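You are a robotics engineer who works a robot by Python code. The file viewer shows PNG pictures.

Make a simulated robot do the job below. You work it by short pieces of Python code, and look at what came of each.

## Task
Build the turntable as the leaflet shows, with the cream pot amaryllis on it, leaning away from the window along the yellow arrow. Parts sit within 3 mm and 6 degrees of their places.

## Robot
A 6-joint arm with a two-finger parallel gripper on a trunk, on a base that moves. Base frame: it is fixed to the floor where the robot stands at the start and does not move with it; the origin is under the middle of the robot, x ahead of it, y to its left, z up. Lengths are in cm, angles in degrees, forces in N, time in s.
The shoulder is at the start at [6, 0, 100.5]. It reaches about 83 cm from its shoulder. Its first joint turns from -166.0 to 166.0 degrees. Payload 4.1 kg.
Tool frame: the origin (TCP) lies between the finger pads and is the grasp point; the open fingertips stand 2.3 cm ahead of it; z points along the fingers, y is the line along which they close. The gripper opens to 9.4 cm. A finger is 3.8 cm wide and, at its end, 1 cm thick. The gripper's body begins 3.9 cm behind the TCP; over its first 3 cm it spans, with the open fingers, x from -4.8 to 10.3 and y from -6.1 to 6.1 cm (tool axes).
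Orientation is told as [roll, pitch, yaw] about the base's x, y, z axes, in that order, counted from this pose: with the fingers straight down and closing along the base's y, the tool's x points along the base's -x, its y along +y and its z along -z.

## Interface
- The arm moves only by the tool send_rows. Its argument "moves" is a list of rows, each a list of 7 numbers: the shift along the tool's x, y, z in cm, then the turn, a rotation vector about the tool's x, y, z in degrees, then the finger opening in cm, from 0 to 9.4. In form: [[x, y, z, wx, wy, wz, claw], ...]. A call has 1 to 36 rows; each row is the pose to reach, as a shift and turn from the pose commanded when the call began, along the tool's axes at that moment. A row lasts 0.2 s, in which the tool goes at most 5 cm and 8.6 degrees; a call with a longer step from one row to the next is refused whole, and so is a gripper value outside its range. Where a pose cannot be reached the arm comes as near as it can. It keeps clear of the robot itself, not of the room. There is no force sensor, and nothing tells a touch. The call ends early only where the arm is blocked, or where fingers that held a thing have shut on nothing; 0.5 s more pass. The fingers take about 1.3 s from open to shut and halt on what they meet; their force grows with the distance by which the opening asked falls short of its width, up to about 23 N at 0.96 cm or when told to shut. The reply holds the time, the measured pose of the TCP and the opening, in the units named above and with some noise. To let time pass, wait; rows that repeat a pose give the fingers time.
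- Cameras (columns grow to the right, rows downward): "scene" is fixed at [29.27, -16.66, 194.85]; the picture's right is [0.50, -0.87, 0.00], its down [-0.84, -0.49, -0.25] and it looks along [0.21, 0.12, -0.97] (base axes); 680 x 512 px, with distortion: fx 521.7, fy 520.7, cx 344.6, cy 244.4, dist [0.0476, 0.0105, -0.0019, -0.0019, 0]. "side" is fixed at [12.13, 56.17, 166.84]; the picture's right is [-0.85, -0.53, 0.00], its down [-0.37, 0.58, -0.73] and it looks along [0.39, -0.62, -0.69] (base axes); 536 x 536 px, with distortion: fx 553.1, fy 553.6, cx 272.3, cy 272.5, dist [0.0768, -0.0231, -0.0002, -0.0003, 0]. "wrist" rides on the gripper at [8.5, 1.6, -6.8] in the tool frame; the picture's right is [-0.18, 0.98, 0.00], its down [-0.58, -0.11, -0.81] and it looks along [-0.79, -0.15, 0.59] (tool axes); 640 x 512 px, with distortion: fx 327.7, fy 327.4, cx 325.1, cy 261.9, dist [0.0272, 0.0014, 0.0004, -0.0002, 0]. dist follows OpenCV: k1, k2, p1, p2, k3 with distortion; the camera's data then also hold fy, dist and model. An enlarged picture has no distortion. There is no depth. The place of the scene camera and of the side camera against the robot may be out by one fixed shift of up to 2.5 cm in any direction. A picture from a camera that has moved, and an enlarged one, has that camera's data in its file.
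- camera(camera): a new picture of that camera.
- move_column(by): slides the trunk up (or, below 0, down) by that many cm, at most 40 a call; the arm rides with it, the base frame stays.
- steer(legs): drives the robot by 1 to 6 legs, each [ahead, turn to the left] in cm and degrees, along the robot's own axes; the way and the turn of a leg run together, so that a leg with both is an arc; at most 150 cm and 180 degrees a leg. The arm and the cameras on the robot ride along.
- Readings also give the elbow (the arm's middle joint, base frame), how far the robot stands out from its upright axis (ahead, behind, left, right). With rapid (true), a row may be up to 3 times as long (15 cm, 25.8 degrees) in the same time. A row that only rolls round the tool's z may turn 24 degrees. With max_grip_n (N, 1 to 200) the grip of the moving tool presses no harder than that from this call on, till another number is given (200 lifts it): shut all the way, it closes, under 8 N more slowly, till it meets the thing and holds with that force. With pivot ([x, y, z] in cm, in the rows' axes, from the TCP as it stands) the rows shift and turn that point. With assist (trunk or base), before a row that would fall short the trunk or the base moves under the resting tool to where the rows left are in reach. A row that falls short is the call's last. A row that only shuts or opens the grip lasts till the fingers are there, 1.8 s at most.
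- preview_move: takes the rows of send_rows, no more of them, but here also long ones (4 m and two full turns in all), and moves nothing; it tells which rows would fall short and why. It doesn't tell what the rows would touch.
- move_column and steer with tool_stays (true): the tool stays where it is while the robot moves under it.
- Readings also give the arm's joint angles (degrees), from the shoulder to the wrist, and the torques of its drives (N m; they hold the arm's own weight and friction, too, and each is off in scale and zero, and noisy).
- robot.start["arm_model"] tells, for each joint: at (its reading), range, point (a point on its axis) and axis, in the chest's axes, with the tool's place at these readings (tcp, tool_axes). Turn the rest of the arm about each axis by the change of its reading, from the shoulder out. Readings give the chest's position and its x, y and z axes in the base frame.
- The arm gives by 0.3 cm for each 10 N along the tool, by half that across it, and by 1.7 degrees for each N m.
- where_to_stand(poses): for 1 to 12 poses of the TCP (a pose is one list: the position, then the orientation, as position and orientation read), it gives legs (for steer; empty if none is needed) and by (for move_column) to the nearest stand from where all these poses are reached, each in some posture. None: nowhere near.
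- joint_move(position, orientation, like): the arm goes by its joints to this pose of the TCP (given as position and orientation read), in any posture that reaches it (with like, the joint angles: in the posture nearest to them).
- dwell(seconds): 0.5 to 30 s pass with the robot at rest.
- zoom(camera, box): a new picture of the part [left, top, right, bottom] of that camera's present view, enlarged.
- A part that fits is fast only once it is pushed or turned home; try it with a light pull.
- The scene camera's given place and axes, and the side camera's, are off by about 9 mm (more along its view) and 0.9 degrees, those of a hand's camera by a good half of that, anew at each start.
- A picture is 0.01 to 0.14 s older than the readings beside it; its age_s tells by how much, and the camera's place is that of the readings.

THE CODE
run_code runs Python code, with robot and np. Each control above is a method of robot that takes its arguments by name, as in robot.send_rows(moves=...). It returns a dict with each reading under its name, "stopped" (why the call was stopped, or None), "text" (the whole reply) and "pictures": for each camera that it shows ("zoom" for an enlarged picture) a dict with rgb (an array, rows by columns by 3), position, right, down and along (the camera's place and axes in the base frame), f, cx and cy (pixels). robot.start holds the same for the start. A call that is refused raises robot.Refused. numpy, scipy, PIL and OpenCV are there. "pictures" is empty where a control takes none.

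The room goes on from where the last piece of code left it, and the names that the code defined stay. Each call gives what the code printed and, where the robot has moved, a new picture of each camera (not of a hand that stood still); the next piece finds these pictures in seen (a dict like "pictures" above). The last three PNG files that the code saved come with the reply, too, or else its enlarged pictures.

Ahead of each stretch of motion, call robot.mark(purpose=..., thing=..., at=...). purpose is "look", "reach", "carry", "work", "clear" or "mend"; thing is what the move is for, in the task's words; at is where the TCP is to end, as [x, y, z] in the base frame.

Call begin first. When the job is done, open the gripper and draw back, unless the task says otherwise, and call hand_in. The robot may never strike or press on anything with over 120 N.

Request:
begin()

```text
The code runs in /workdir/runs/start0.
time: 0.0
position: [29.3, -20.99, 114.24]
orientation: [0.0, 0.0, 0.0]
opening: 9.38
joint angles: [42.0, -11.3, 0.0, 107.2, 0.0, 84.1, -42.0]
joint torques: [-0.01, -6.34, 0.22, -7.68, 0.05, 0.04, 0.12]
elbow: [3.94, 1.49, 131.94]
trunk travel left (down, up): [-43.5, 15.5]
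robot x, y, heading: [0.33, -0.13, 0.2]
stands out: [34.5, 25.5, 26.8, 27.1]
chest position: [0.02, -0.07, 100.51]
chest axes: [[1.0, 0.0, 0.0], [0.0, 1.0, 0.0], [0.0, 0.0, 1.0]]
at 0 s; pictures: scene, wrist, side
```

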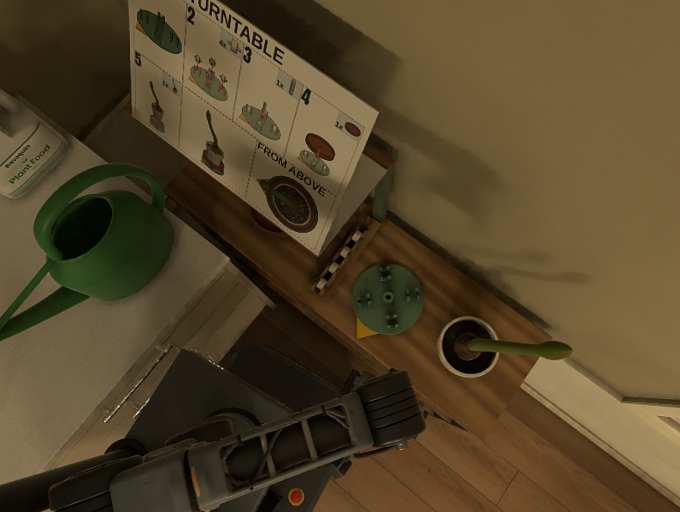

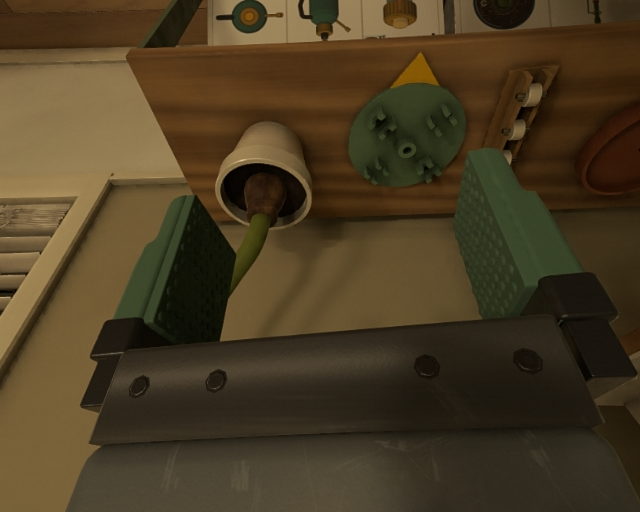

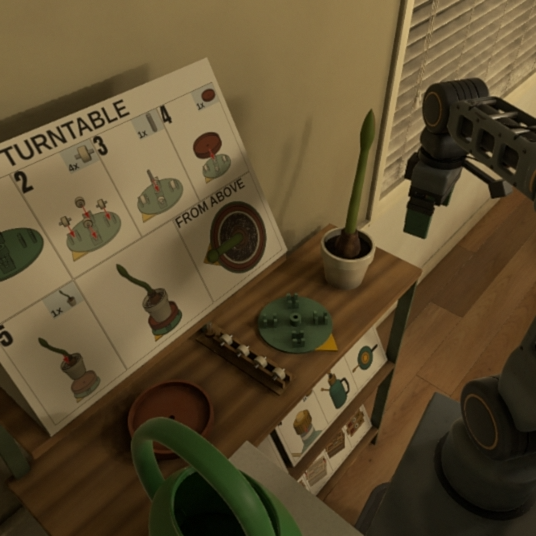

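```python
from PIL import Image
import cv2
def save(p,name,gain=1.0):
    a=np.clip(p['rgb'].astype(float)*gain,0,255).astype(np.uint8)
    Image.fromarray(a).save(name)
print(robot.start.keys()); print(robot.start['arm_model'])
z=robot.zoom(camera='side',box=[0,130,170,300]); p=z['pictures']['zoom']; print({k:v for k,v in p.items() if k!='rgb'},p['rgb'].shape); save(p,'a.png',1.4)
z=robot.zoom(camera='side',box=[110,60,290,240]); save(z['pictures']['zoom'],'b.png',1.4)
z=robot.zoom(camera='scene',box=[120,0,380,260]); save(z['pictures']['zoom'],'c.png',1.4)
```

```text
dict_keys(['stopped', 'text', 'time', 'position', 'orientation', 'opening', 'joint angles', 'joint torques', 'elbow', 'trunk travel left (down, up)', 'robot x, y, heading', 'stands out', 'chest position', 'chest axes', 'pictures', 'arm_model'])
{'at': [42.04, -11.26, 0.0, 107.19, 0.0, 84.07, -42.04], 'range': [[-164.0, 164.0], [-84.0, 118.0], [0.0, 0.0], [2.0, 147.0], [-164.0, 164.0], [-115.0, 115.0], [-172.0, 172.0]], 'point': [[6.0, 0.0, -16.08], [6.0, 0.0, 0.01], [4.65, 1.22, 9.19], [4.12, 1.7, 31.33], [12.36, -5.73, 33.82], [29.28, -20.99, 31.45], [29.28, -20.99, 24.45]], 'axis': [[0.0, 0.0, -1.0], [0.6696, 0.7427, 0.0], [0.0, 0.0, 0.0], [0.6696, 0.7427, 0.0], [0.7387, -0.6661, -0.1033], [0.6696, 0.7427, -0.0001], [-0.0001, 0.0, -1.0]], 'slides': [False, False, False, False, False, False, False], 'tcp': [29.28, -20.99, 13.75], 'tool_axes': [[-1.0, 0.0, 0.0001], [0.0, 1.0, 0.0], [-0.0001, 0.0, -1.0]]}
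{'position': array([ 12.13,  56.17, 166.84]), 'right': array([-0.8455, -0.5339,  0.    ]), 'down': array([-0.3659,  0.5794, -0.7283]), 'along': array([ 0.3889, -0.6158, -0.6852]), 'f': 1757.2, 'cx': 852.6, 'cy': 448.9, 'age_s': 0.07} (536, 536, 3)
at 0 s; pictures: a.png, b.png, c.png
```

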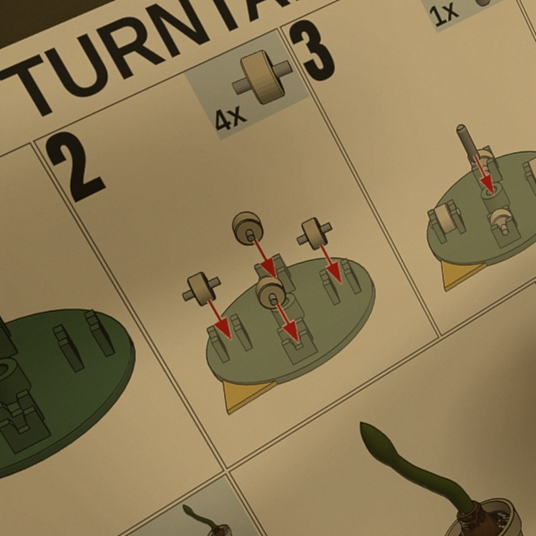

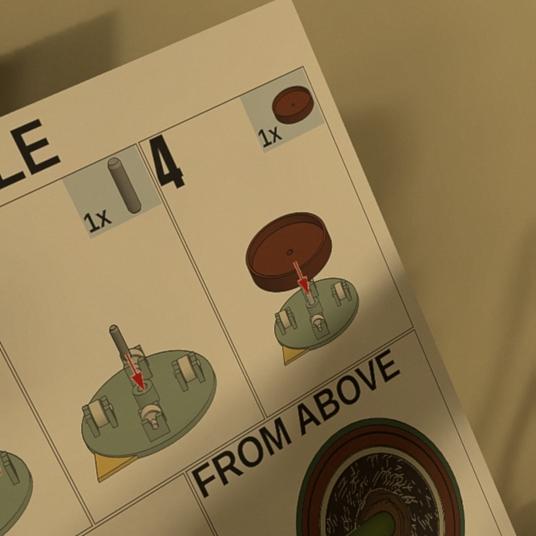

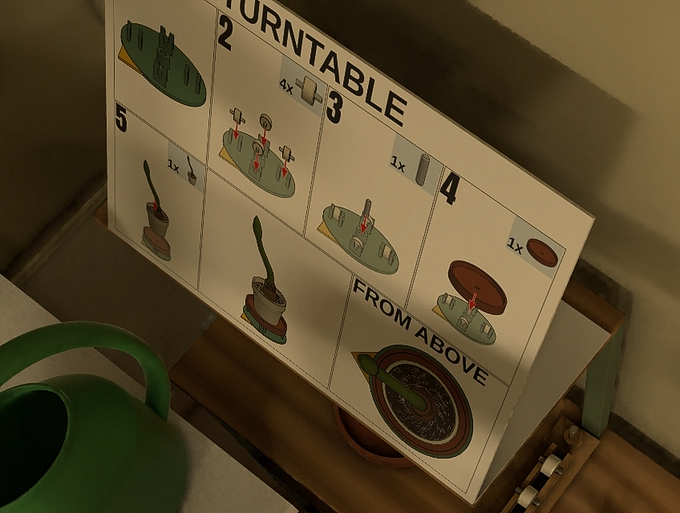

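```python
def Z(cam,box,name=None,gain=1.5):
    z=robot.zoom(camera=cam,box=box); p=z['pictures']['zoom']
    if name: save(p,name,gain)
    return p
Z('side',[160,170,290,300],'a.png',1.8)
Z('side',[20,250,200,430],'b.png',1.8)
Z('side',[185,270,345,430],'c.png',1.8)
```

```text
at 0 s; pictures: a.png, b.png, c.png
```

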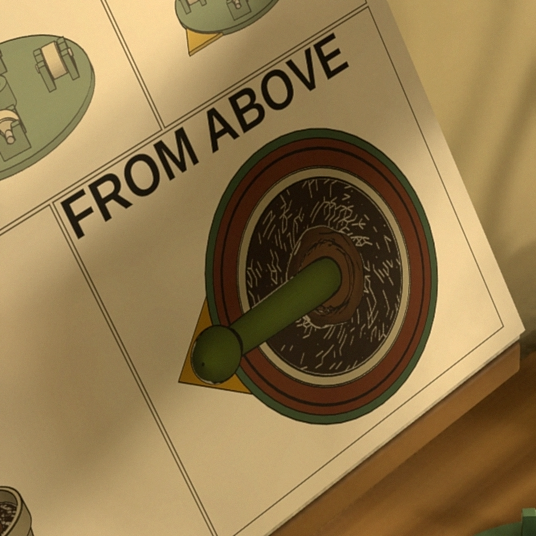

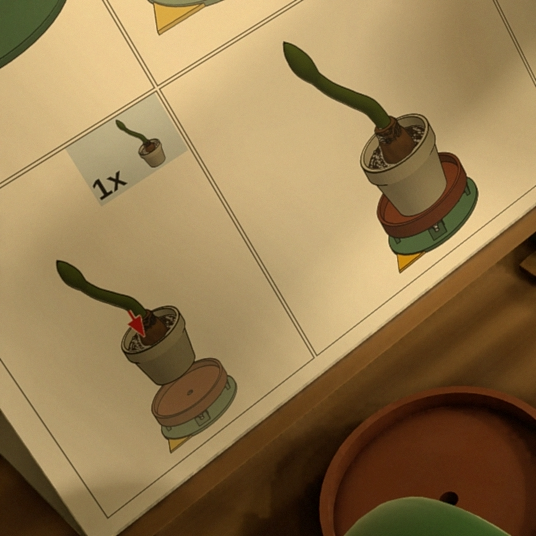

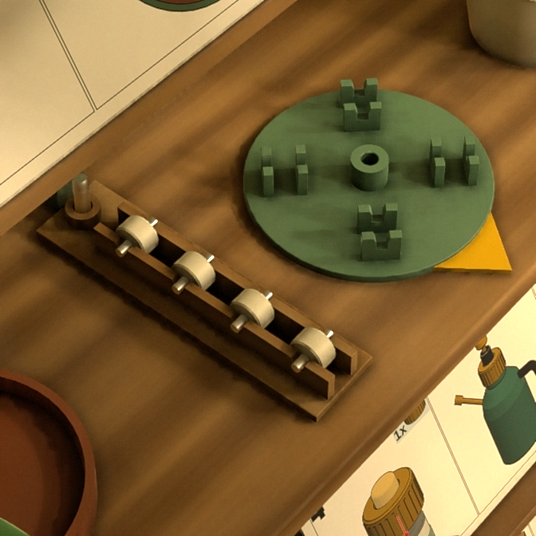

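```python
Z('scene',[300,205,420,295],'a.png',2)
Z('scene',[330,255,450,345],'b.png',2)
Z('wrist',[330,40,570,220],'c.png',1.8)
```

```text
at 0 s; pictures: a.png, b.png, c.png
```

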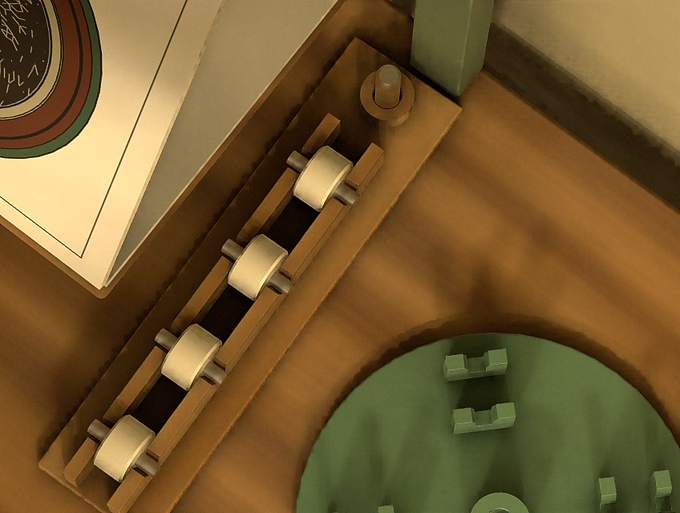

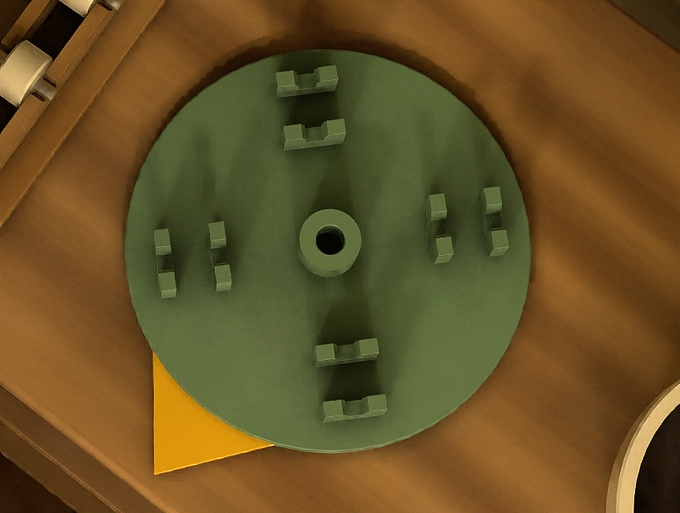

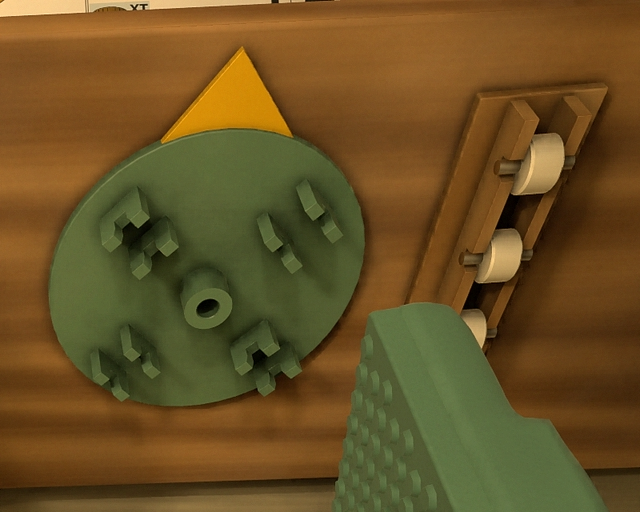

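```python
Z('scene',[220,80,460,260],'a.png',2)
Z('side',[0,300,240,536],'b.png',2.2)
Z('side',[260,90,470,300],'c.png',1.6)
```

```text
at 0 s; pictures: a.png, b.png, c.png
```

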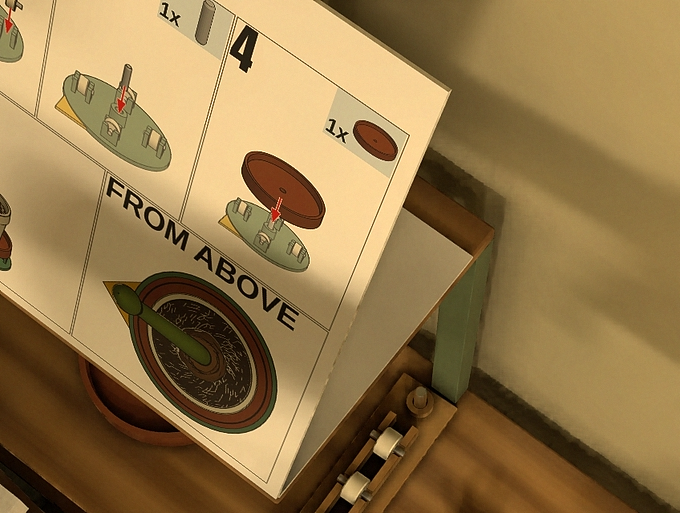

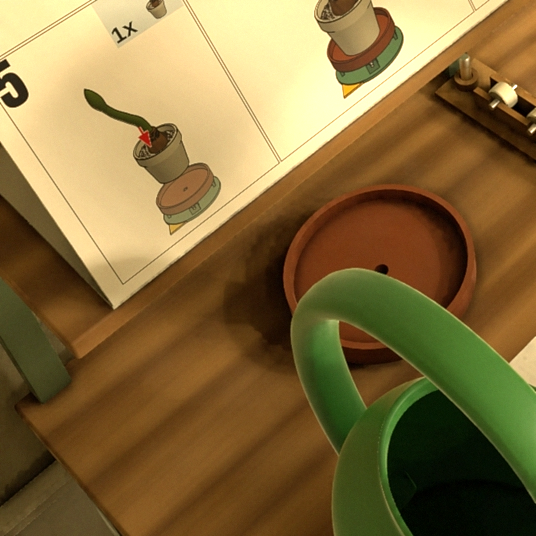

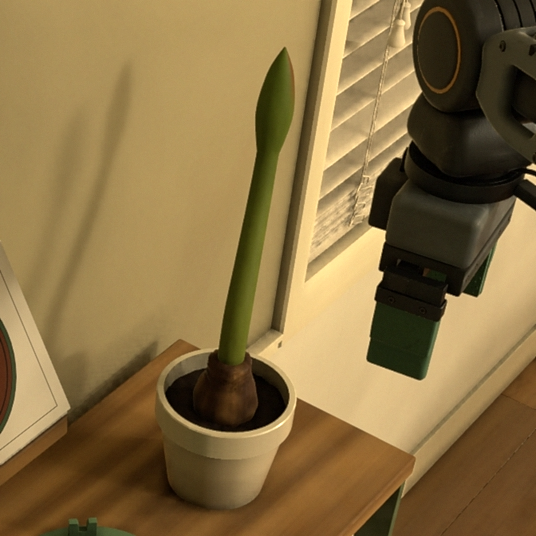

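```python
from scipy.spatial.transform import Rotation as Rot
from scipy.optimize import least_squares
S0=robot.start['pictures']
for k,p in S0.items(): print(k,{a:b for a,b in p.items() if a!='rgb'})
def ray(p,uv):
    u,v=uv
    fy=p.get('fy',p['f'])
    if p.get('dist') is not None:
        K=np.array([[p['f'],0,p['cx']],[0,fy,p['cy']],[0,0,1]])
        x,y=cv2.undistortPoints(np.array([[[u,v]]],float),K,np.array(p['dist'],float))[0,0]
    else: x,y=(u-p['cx'])/p['f'],(v-p['cy'])/fy
    d=x*np.array(p['right'])+y*np.array(p['down'])+np.array(p['along'])
    return np.array(p['position'],float),d/np.linalg.norm(d)
def tri(obs):
    A=np.zeros((3,3));b=np.zeros(3);R=[ray(p,uv) for p,uv in obs]
    for o,d in R:
        M=np.eye(3)-np.outer(d,d);A+=M;b+=M@o
    X=np.linalg.solve(A,b)
    return X.round(2),[round(float(np.linalg.norm(np.cross(X-o,d))),2) for o,d in R]
def onz(p,uv,z):
    o,d=ray(p,uv); return o+d*(z-o[2])/d[2]
def proj(p,X):
    X=np.atleast_2d(np.array(X,float))-np.array(p['position'])
    c=np.stack([X@np.array(p['right']),X@np.array(p['down']),X@np.array(p['along'])],1)
    x=c[:,0]/c[:,2];y=c[:,1]/c[:,2]
    if p.get('dist') is not None:
        k1,k2,p1,p2,k3=p['dist'];r2=x*x+y*y;f=1+k1*r2+k2*r2*r2+k3*r2**3
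        x,y=x*f+2*p1*x*y+p2*(r2+2*x*x),y*f+p1*(r2+2*y*y)+2*p2*x*y
    return np.stack([p['f']*x+p['cx'],p.get('fy',p['f'])*y+p['cy']],1)
sc,sd,w0=S0['scene'],S0['side'],S0['wrist']
zsc=Z('scene',[330,255,450,345]); zsr=Z('scene',[300,205,420,295]); zsd=Z('side',[185,270,345,430]); zw=Z('wrist',[330,40,570,220])
print('hub',tri([(zsc,(330,240)),(zsd,(370,158))]),tri([(zsc,(330,240)),(zw,(208,307))]),tri([(zsd,(370,158)),(zw,(208,307))]))
print('arrow',tri([(zsc,(155,473)),(zsd,(511,269))]),tri([(zsc,(155,473)),(zw,(242,47))]),tri([(zsd,(511,269)),(zw,(242,47))]))
print('pin top',tri([(zsr,(389,73)),(zsd,(80,178))]))
print('w1',tri([(zsr,(124,447)),(zsd,(313,348))]))
print('w4',tri([(zsr,(323,178)),(zsd,(137,235))]))
print('leaflet TR',tri([(sc,(379,111)),(sd,(207,58))]))
print('leaflet BR',tri([(sc,(318,255)),(sd,(287,250))]))
print('leaflet BL',tri([(sc,(132,116)),(sd,(51,436))]))
print('tip',tri([(sc,(573,351)),(sd,(371,108))]))
print('table corner',tri([(sc,(484,441)),(sd,(421,269)),(w0,(127,55))]))
print('pot',tri([(sc,(468,347)),(sd,(348,245)),(w0,(264,194))]))
```

```text
scene {'position': array([ 29.27, -16.66, 194.85]), 'right': array([ 0.5009, -0.8655,  0.    ]), 'down': array([-0.8391, -0.4857, -0.2452]), 'along': array([ 0.2122,  0.1228, -0.9695]), 'f': 521.7, 'cx': 344.6, 'cy': 244.4, 'fy': 520.7, 'dist': array([ 0.0476,  0.0105, -0.0019, -0.0019,  0.    ]), 'model': 'radial', 'age_s': 0.104}
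wrist {'position': array([ 20.5 , -19.58, 121.21]), 'right': array([1.843e-01, 9.829e-01, 5.000e-04]), 'down': array([ 0.58  , -0.1092,  0.8073]), 'along': array([ 0.7935, -0.1485, -0.5902]), 'f': 327.7, 'cx': 325.1, 'cy': 261.9, 'fy': 327.4, 'dist': array([ 0.0272,  0.0014,  0.0004, -0.0002,  0.    ]), 'model': 'radial', 'age_s': 0.033}
side {'position': array([ 12.13,  56.17, 166.84]), 'right': array([-0.8455, -0.5339,  0.    ]), 'down': array([-0.3659,  0.5794, -0.7283]), 'along': array([ 0.3889, -0.6158, -0.6852]), 'f': 553.1, 'cx': 272.3, 'cy': 272.5, 'fy': 553.6, 'dist': array([ 0.0768, -0.0231, -0.0002, -0.0003,  0.    ]), 'model': 'radial', 'age_s': 0.07}
hub (array([ 50.52, -16.15,  76.26]), [1.11, 1.11]) (array([ 47.58, -15.26,  85.23]), [1.3, 1.3]) (array([ 50.41, -13.16,  80.16]), [0.46, 0.46])
arrow (array([ 39.12, -14.63,  73.97]), [1.13, 1.13]) (array([ 36.7 , -14.02,  85.16]), [1.21, 1.21]) (array([ 39.23, -11.55,  77.77]), [0.15, 0.15])
pin top (array([64.22, -3.12, 78.4 ]), [1.11, 1.11])
w1 (array([45.69, -1.38, 76.03]), [1.16, 1.16])
w4 (array([59.57, -2.72, 76.17]), [1.17, 1.17])
leaflet TR (array([ 60.09,  -3.89, 135.2 ]), [0.6, 0.6])
leaflet BR (array([ 45.24,  -2.37, 108.22]), [0.94, 0.94])
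leaflet BL (array([ 50.91,  40.27, 108.2 ]), [1.31, 1.31])
tip (array([ 50.94, -44.7 , 112.96]), [0.87, 0.87])
table corner (array([ 34.16, -49.17,  73.12]), [1.52, 0.77, 0.76])
pot (array([ 48.25, -34.15,  86.42]), [1.92, 1.01, 1.41])
at 0 s; pictures: 015_zoom.png, 016_zoom.png, 017_zoom.png
```

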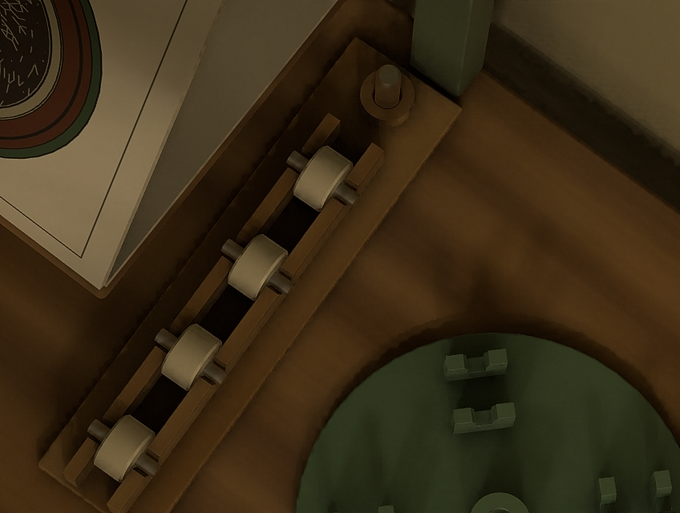

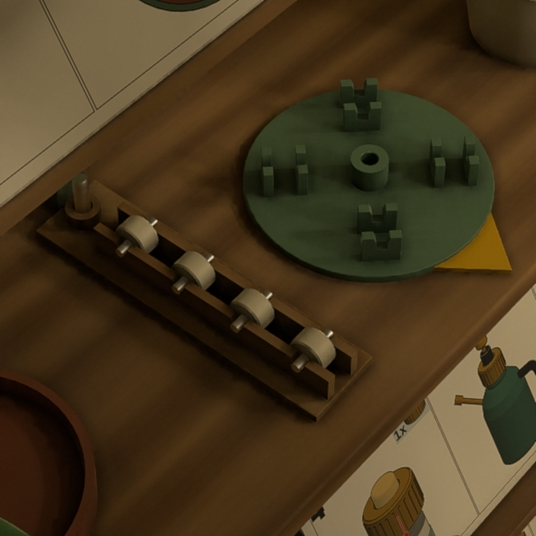

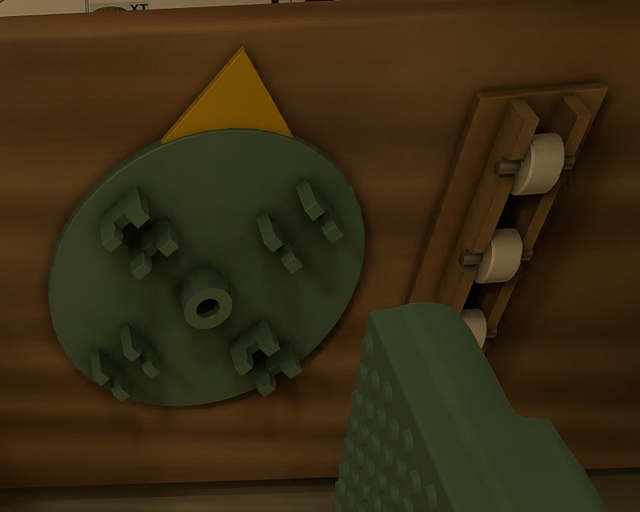

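```python
def big(p,name,gain=1.8,s=2,crop=None,marks=None,gamma=1.0):
    a=p['rgb'].astype(float)/255
    a=np.clip((a*gain),0,1)**gamma
    a=(a*255).astype(np.uint8)
    x0=y0=0
    if crop: x0,y0,x1,y1=crop; a=a[y0:y1,x0:x1]
    a=cv2.resize(a,None,fx=s,fy=s,interpolation=cv2.INTER_CUBIC)
    if marks is not None:
        for u,v in marks:
            if abs(u)<1e4 and abs(v)<1e4: cv2.circle(a,(int(round((u-x0+.5)*s-.5)),int(round((v-y0+.5)*s-.5))),2,(255,0,255),-1)
    Image.fromarray(a).save(name)
B_sd=Z('side',[251,278,341,368]); big(B_sd,'a.png',2.6)
B_sc=Z('scene',[332,256,445,341]); big(B_sc,'b.png',2.8)
B_w=Z('wrist',[352,102,462,190]); big(B_w,'c.png',2.8)
for i in range(5):
    r=robot.camera(camera='wrist'); print(r.get('position'),r.get('orientation'),r['pictures']['wrist']['position'],r['pictures']['wrist']['along'])
print(r['text'])
```

```text
None None [ 20.5  -19.58 121.21] [ 0.7935 -0.1485 -0.5902]
None None [ 20.5  -19.58 121.21] [ 0.7935 -0.1485 -0.5902]
None None [ 20.5  -19.58 121.21] [ 0.7935 -0.1485 -0.5902]
None None [ 20.5  -19.58 121.21] [ 0.7935 -0.1485 -0.5902]
None None [ 20.5  -19.58 121.21] [ 0.7935 -0.1485 -0.5902]
taken
at 0 s; pictures: a.png, b.png, c.png
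```

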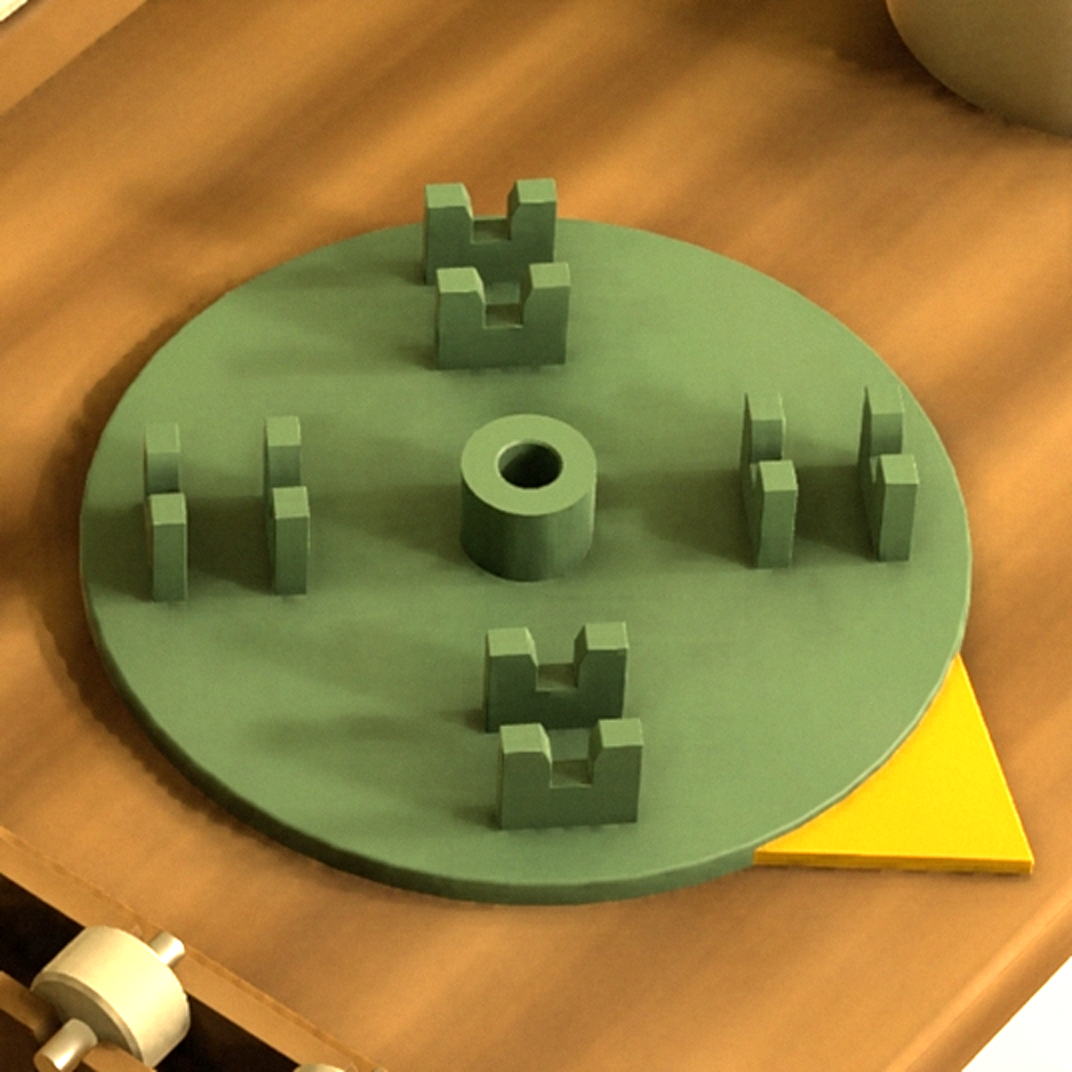

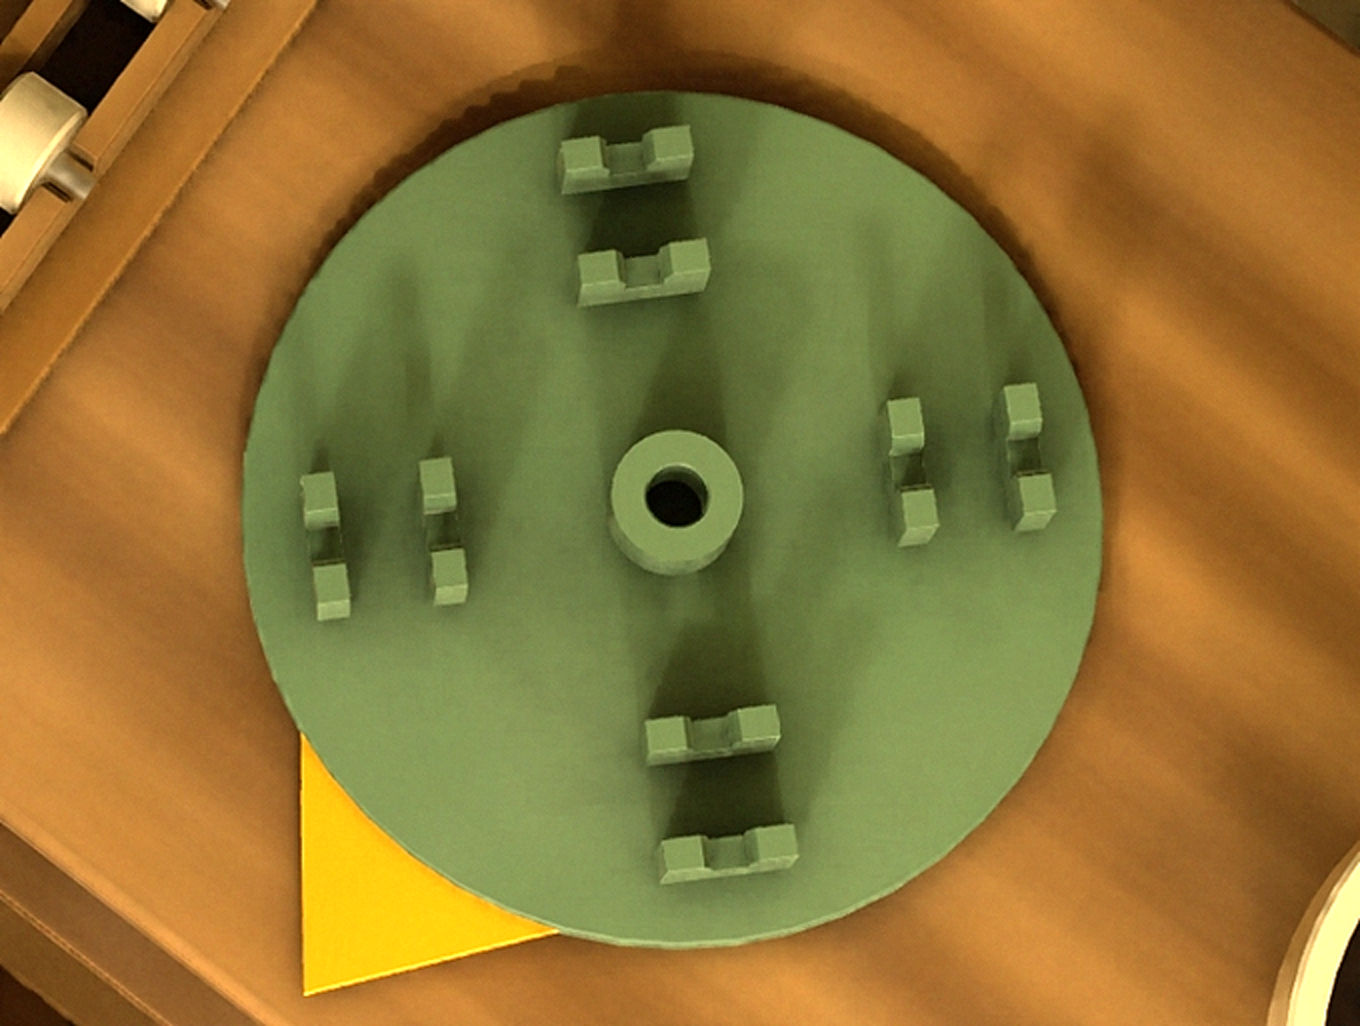

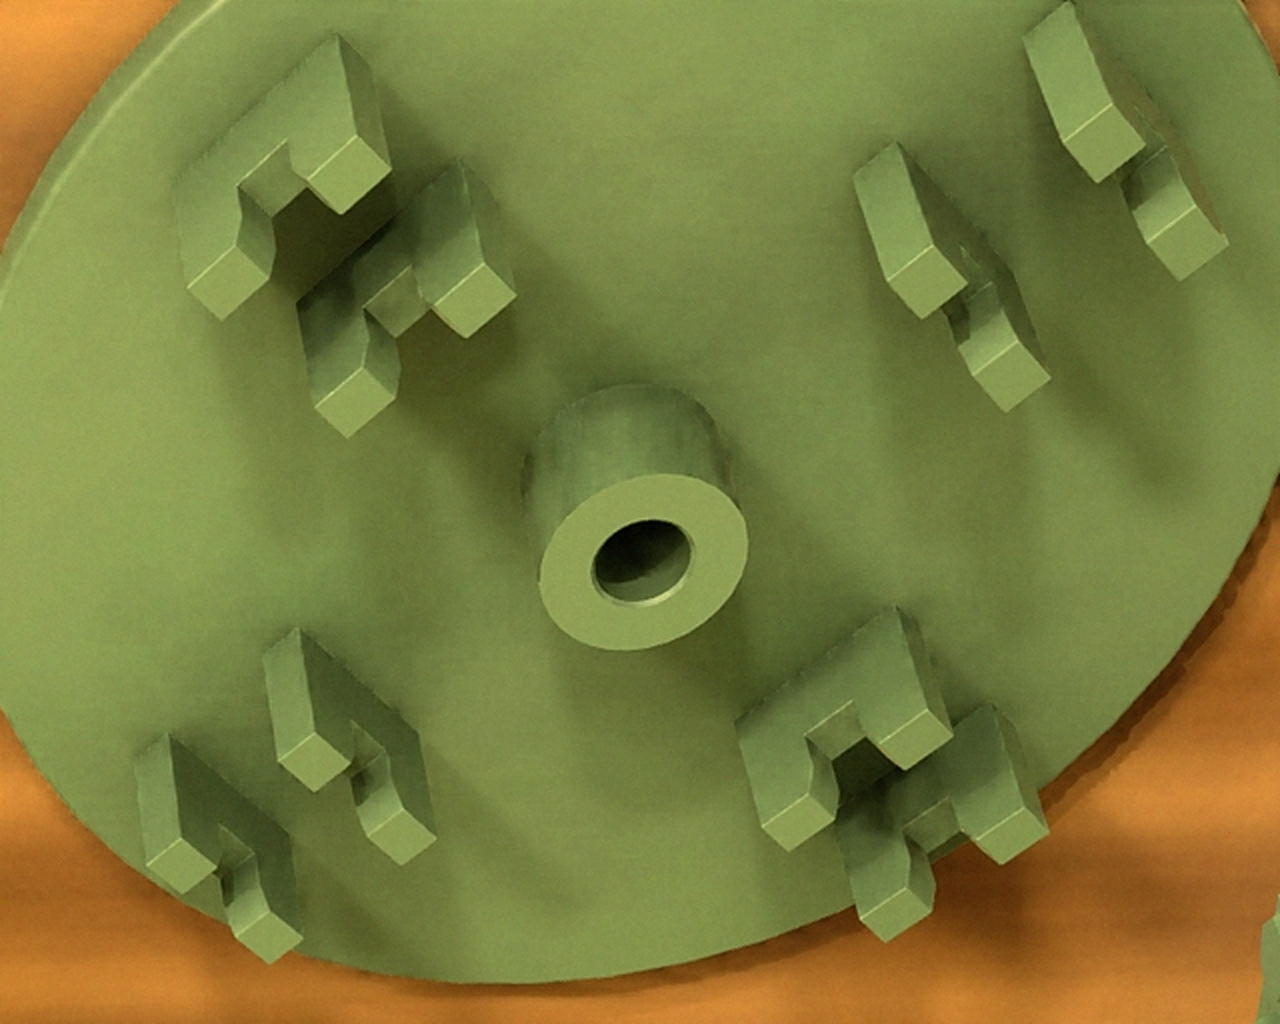

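```python
R_sd=Z('side',[192,308,298,414]); big(R_sd,'a.png',2.4)
R_sc=Z('scene',[290,213,403,298]); big(R_sc,'b.png',2.6)
R_w=Z('wrist',[465,58,605,170]); big(R_w,'c.png',2.2)
```

```text
at 0 s; pictures: a.png, b.png, c.png
```

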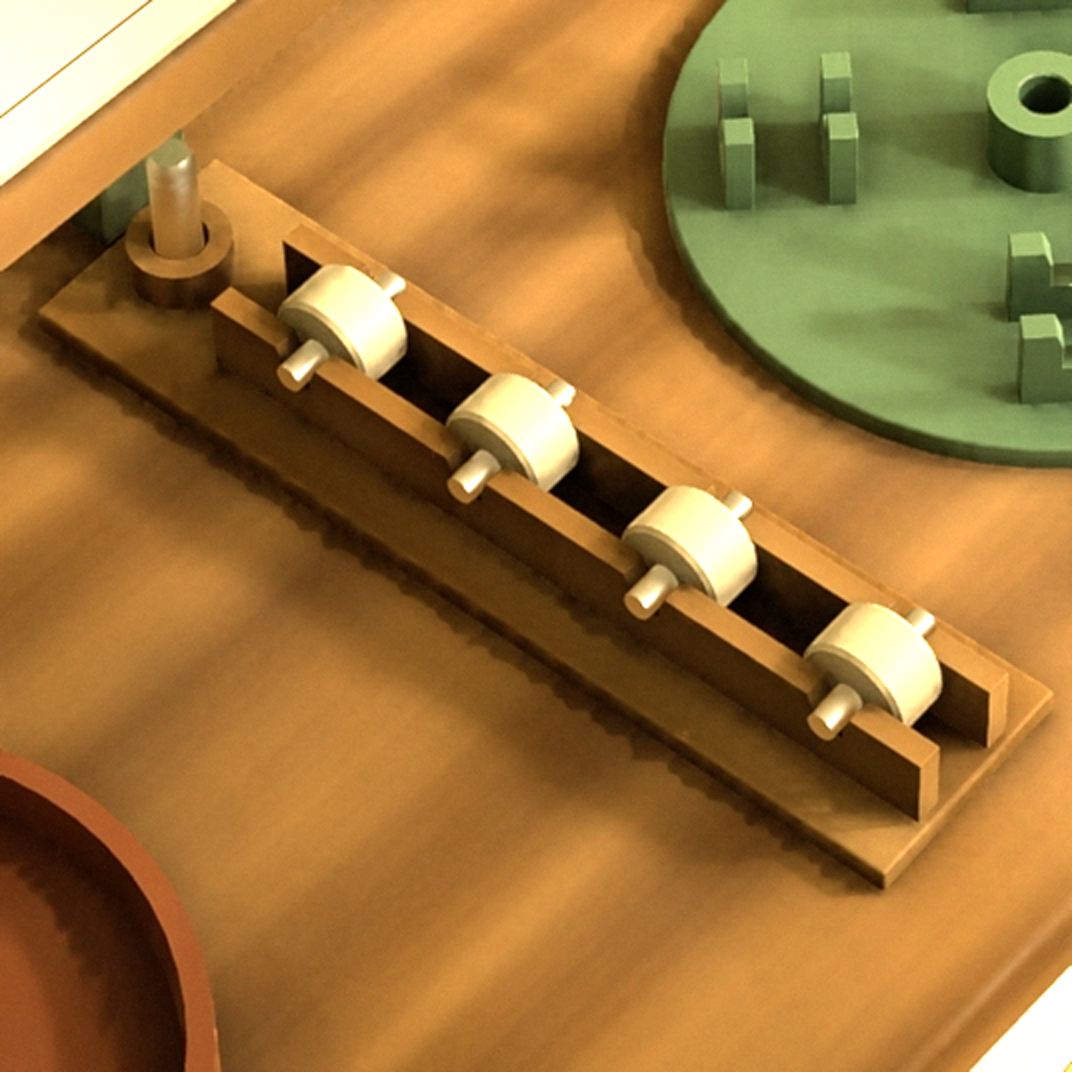

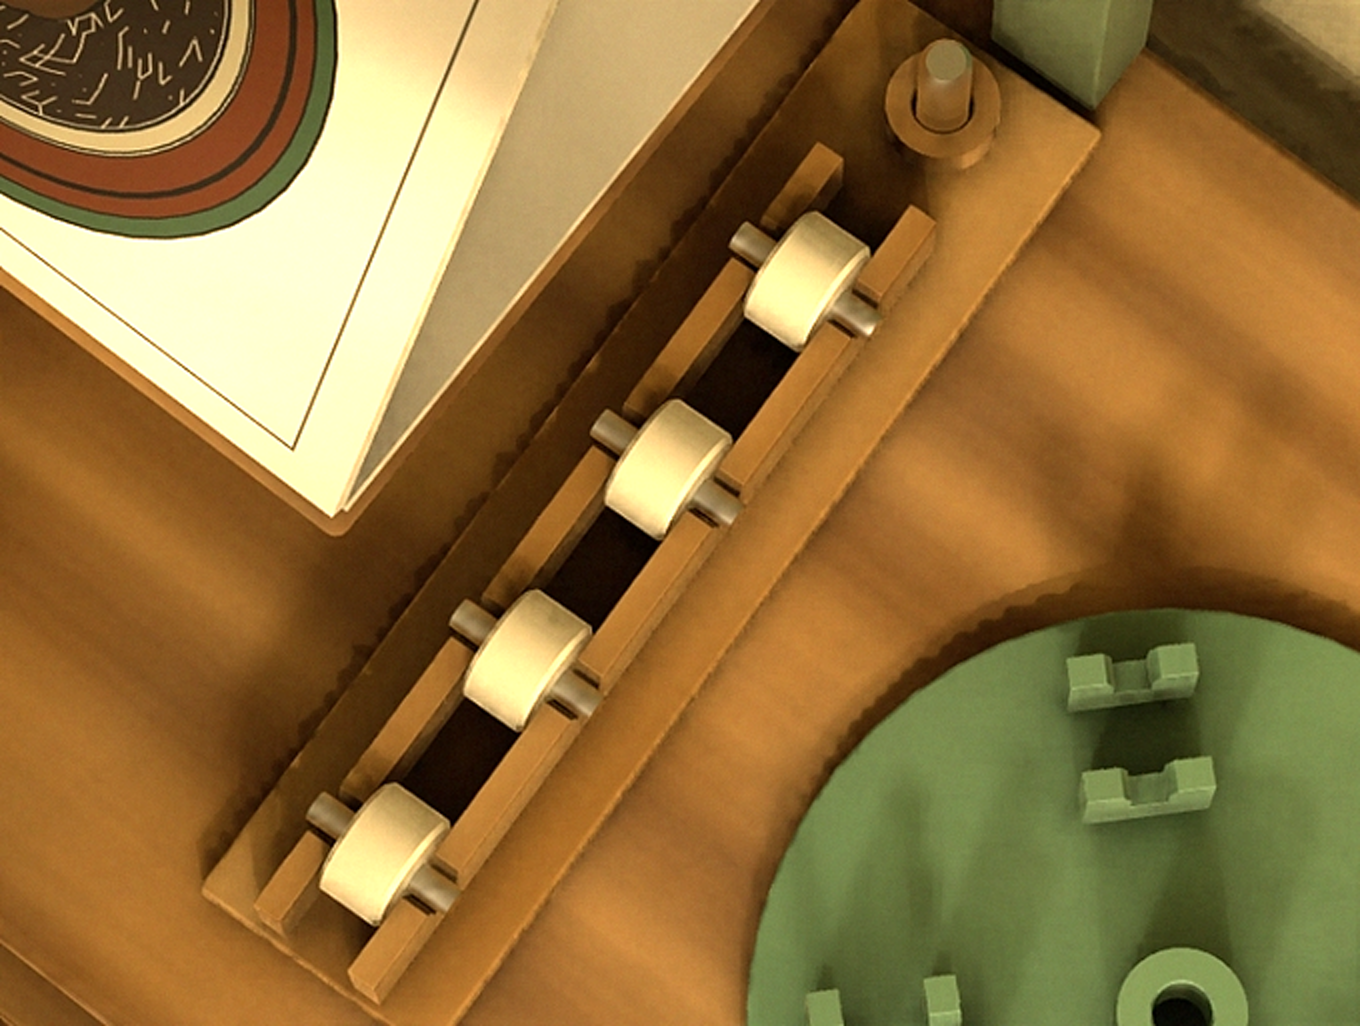

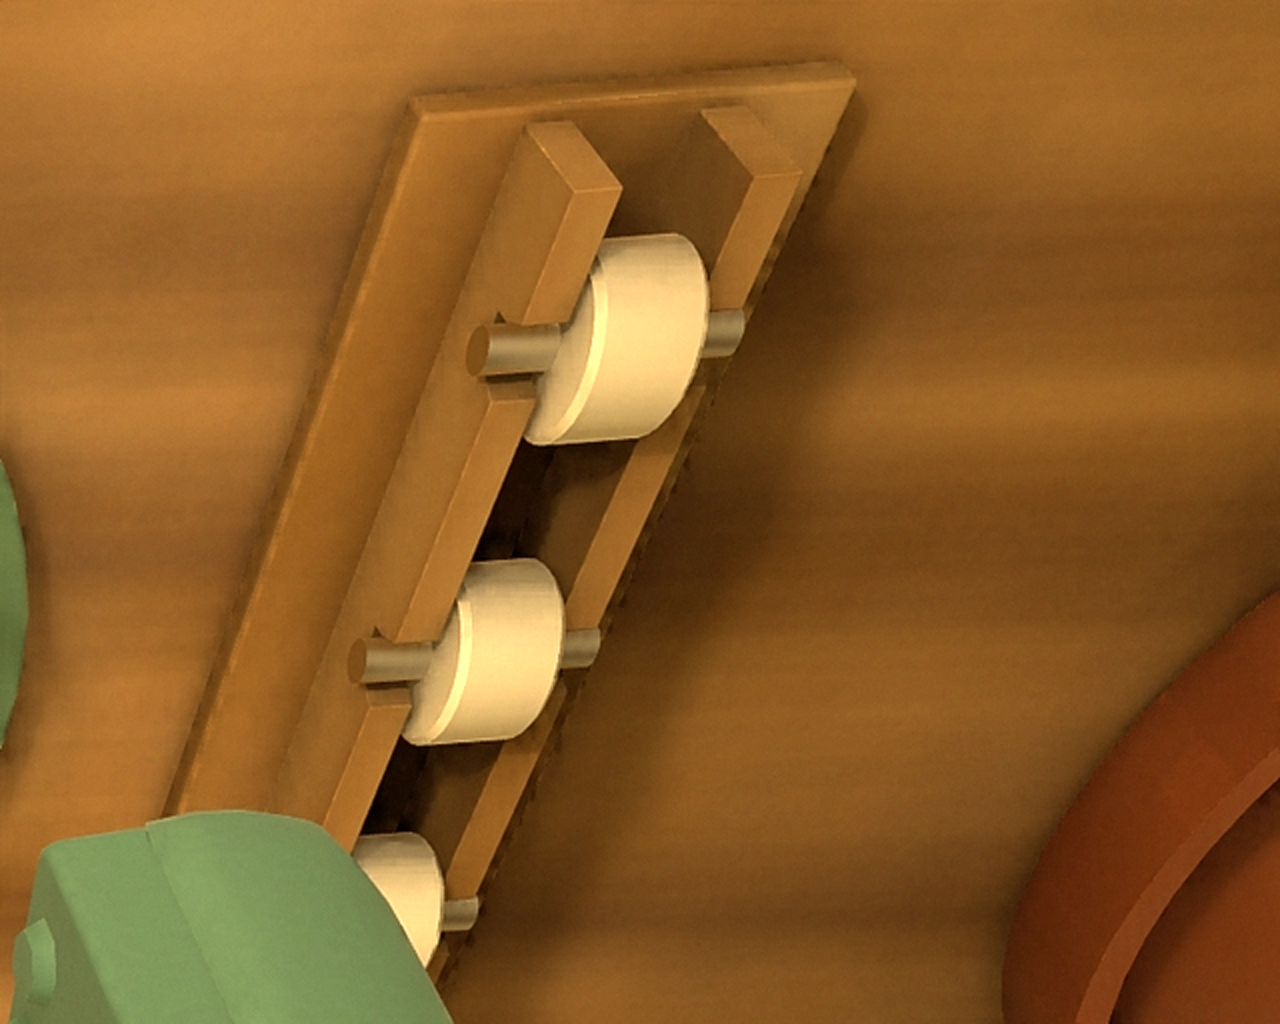

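```python
F_sd=Z('side',[385,150,475,240]); big(F_sd,'a.png',2.6,gamma=.8)
F_w1=Z('wrist',[80,180,300,356]); big(F_w1,'b.png',2.2,gamma=.8)
F_w2=Z('wrist',[420,140,640,316]); big(F_w2,'c.png',2.2)
```

```text
at 0 s; pictures: a.png, b.png, c.png
```

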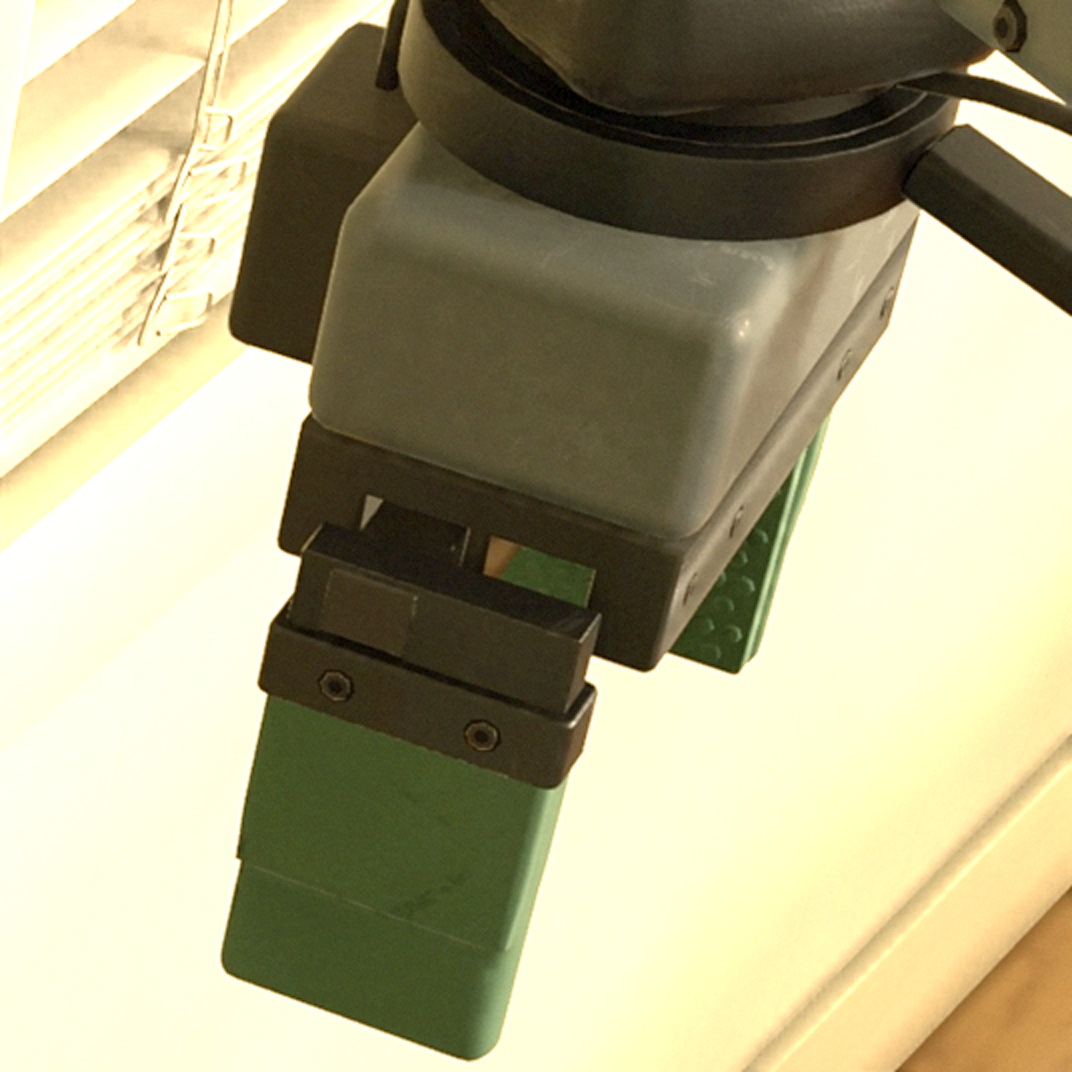

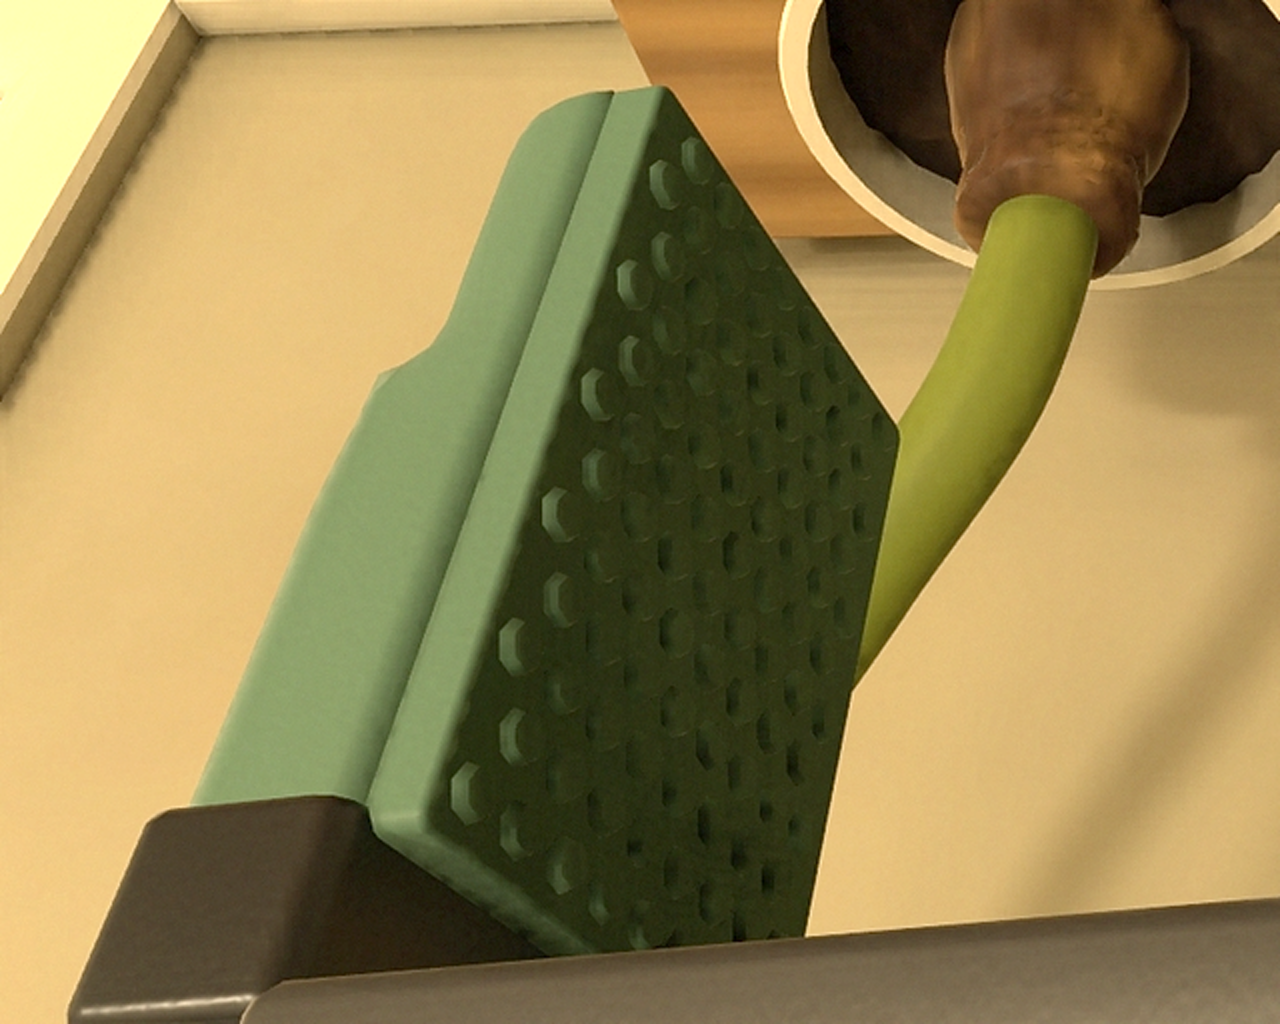

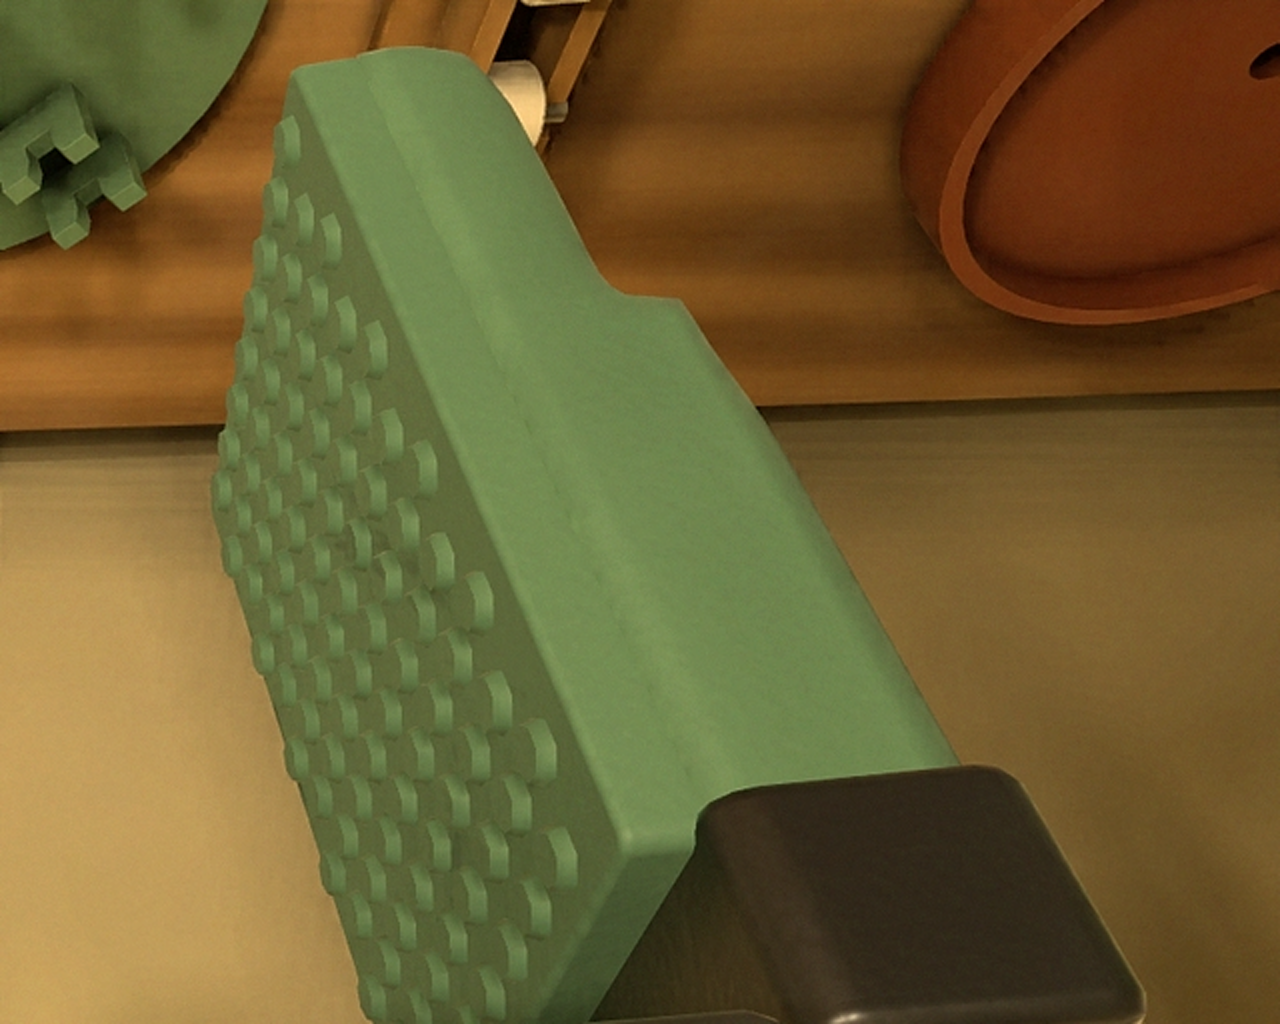

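```python
F_w3=Z('wrist',[110,330,250,442]); big(F_w3,'a.png',3,s=1,gamma=.8)
F_w4=Z('wrist',[410,310,550,422]); big(F_w4,'b.png',3,s=1,gamma=.8)
D_sd=Z('side',[120,372,220,472]); big(D_sd,'c.png',3,gamma=.9)
```

```text
at 0 s; pictures: a.png, b.png, c.png
```

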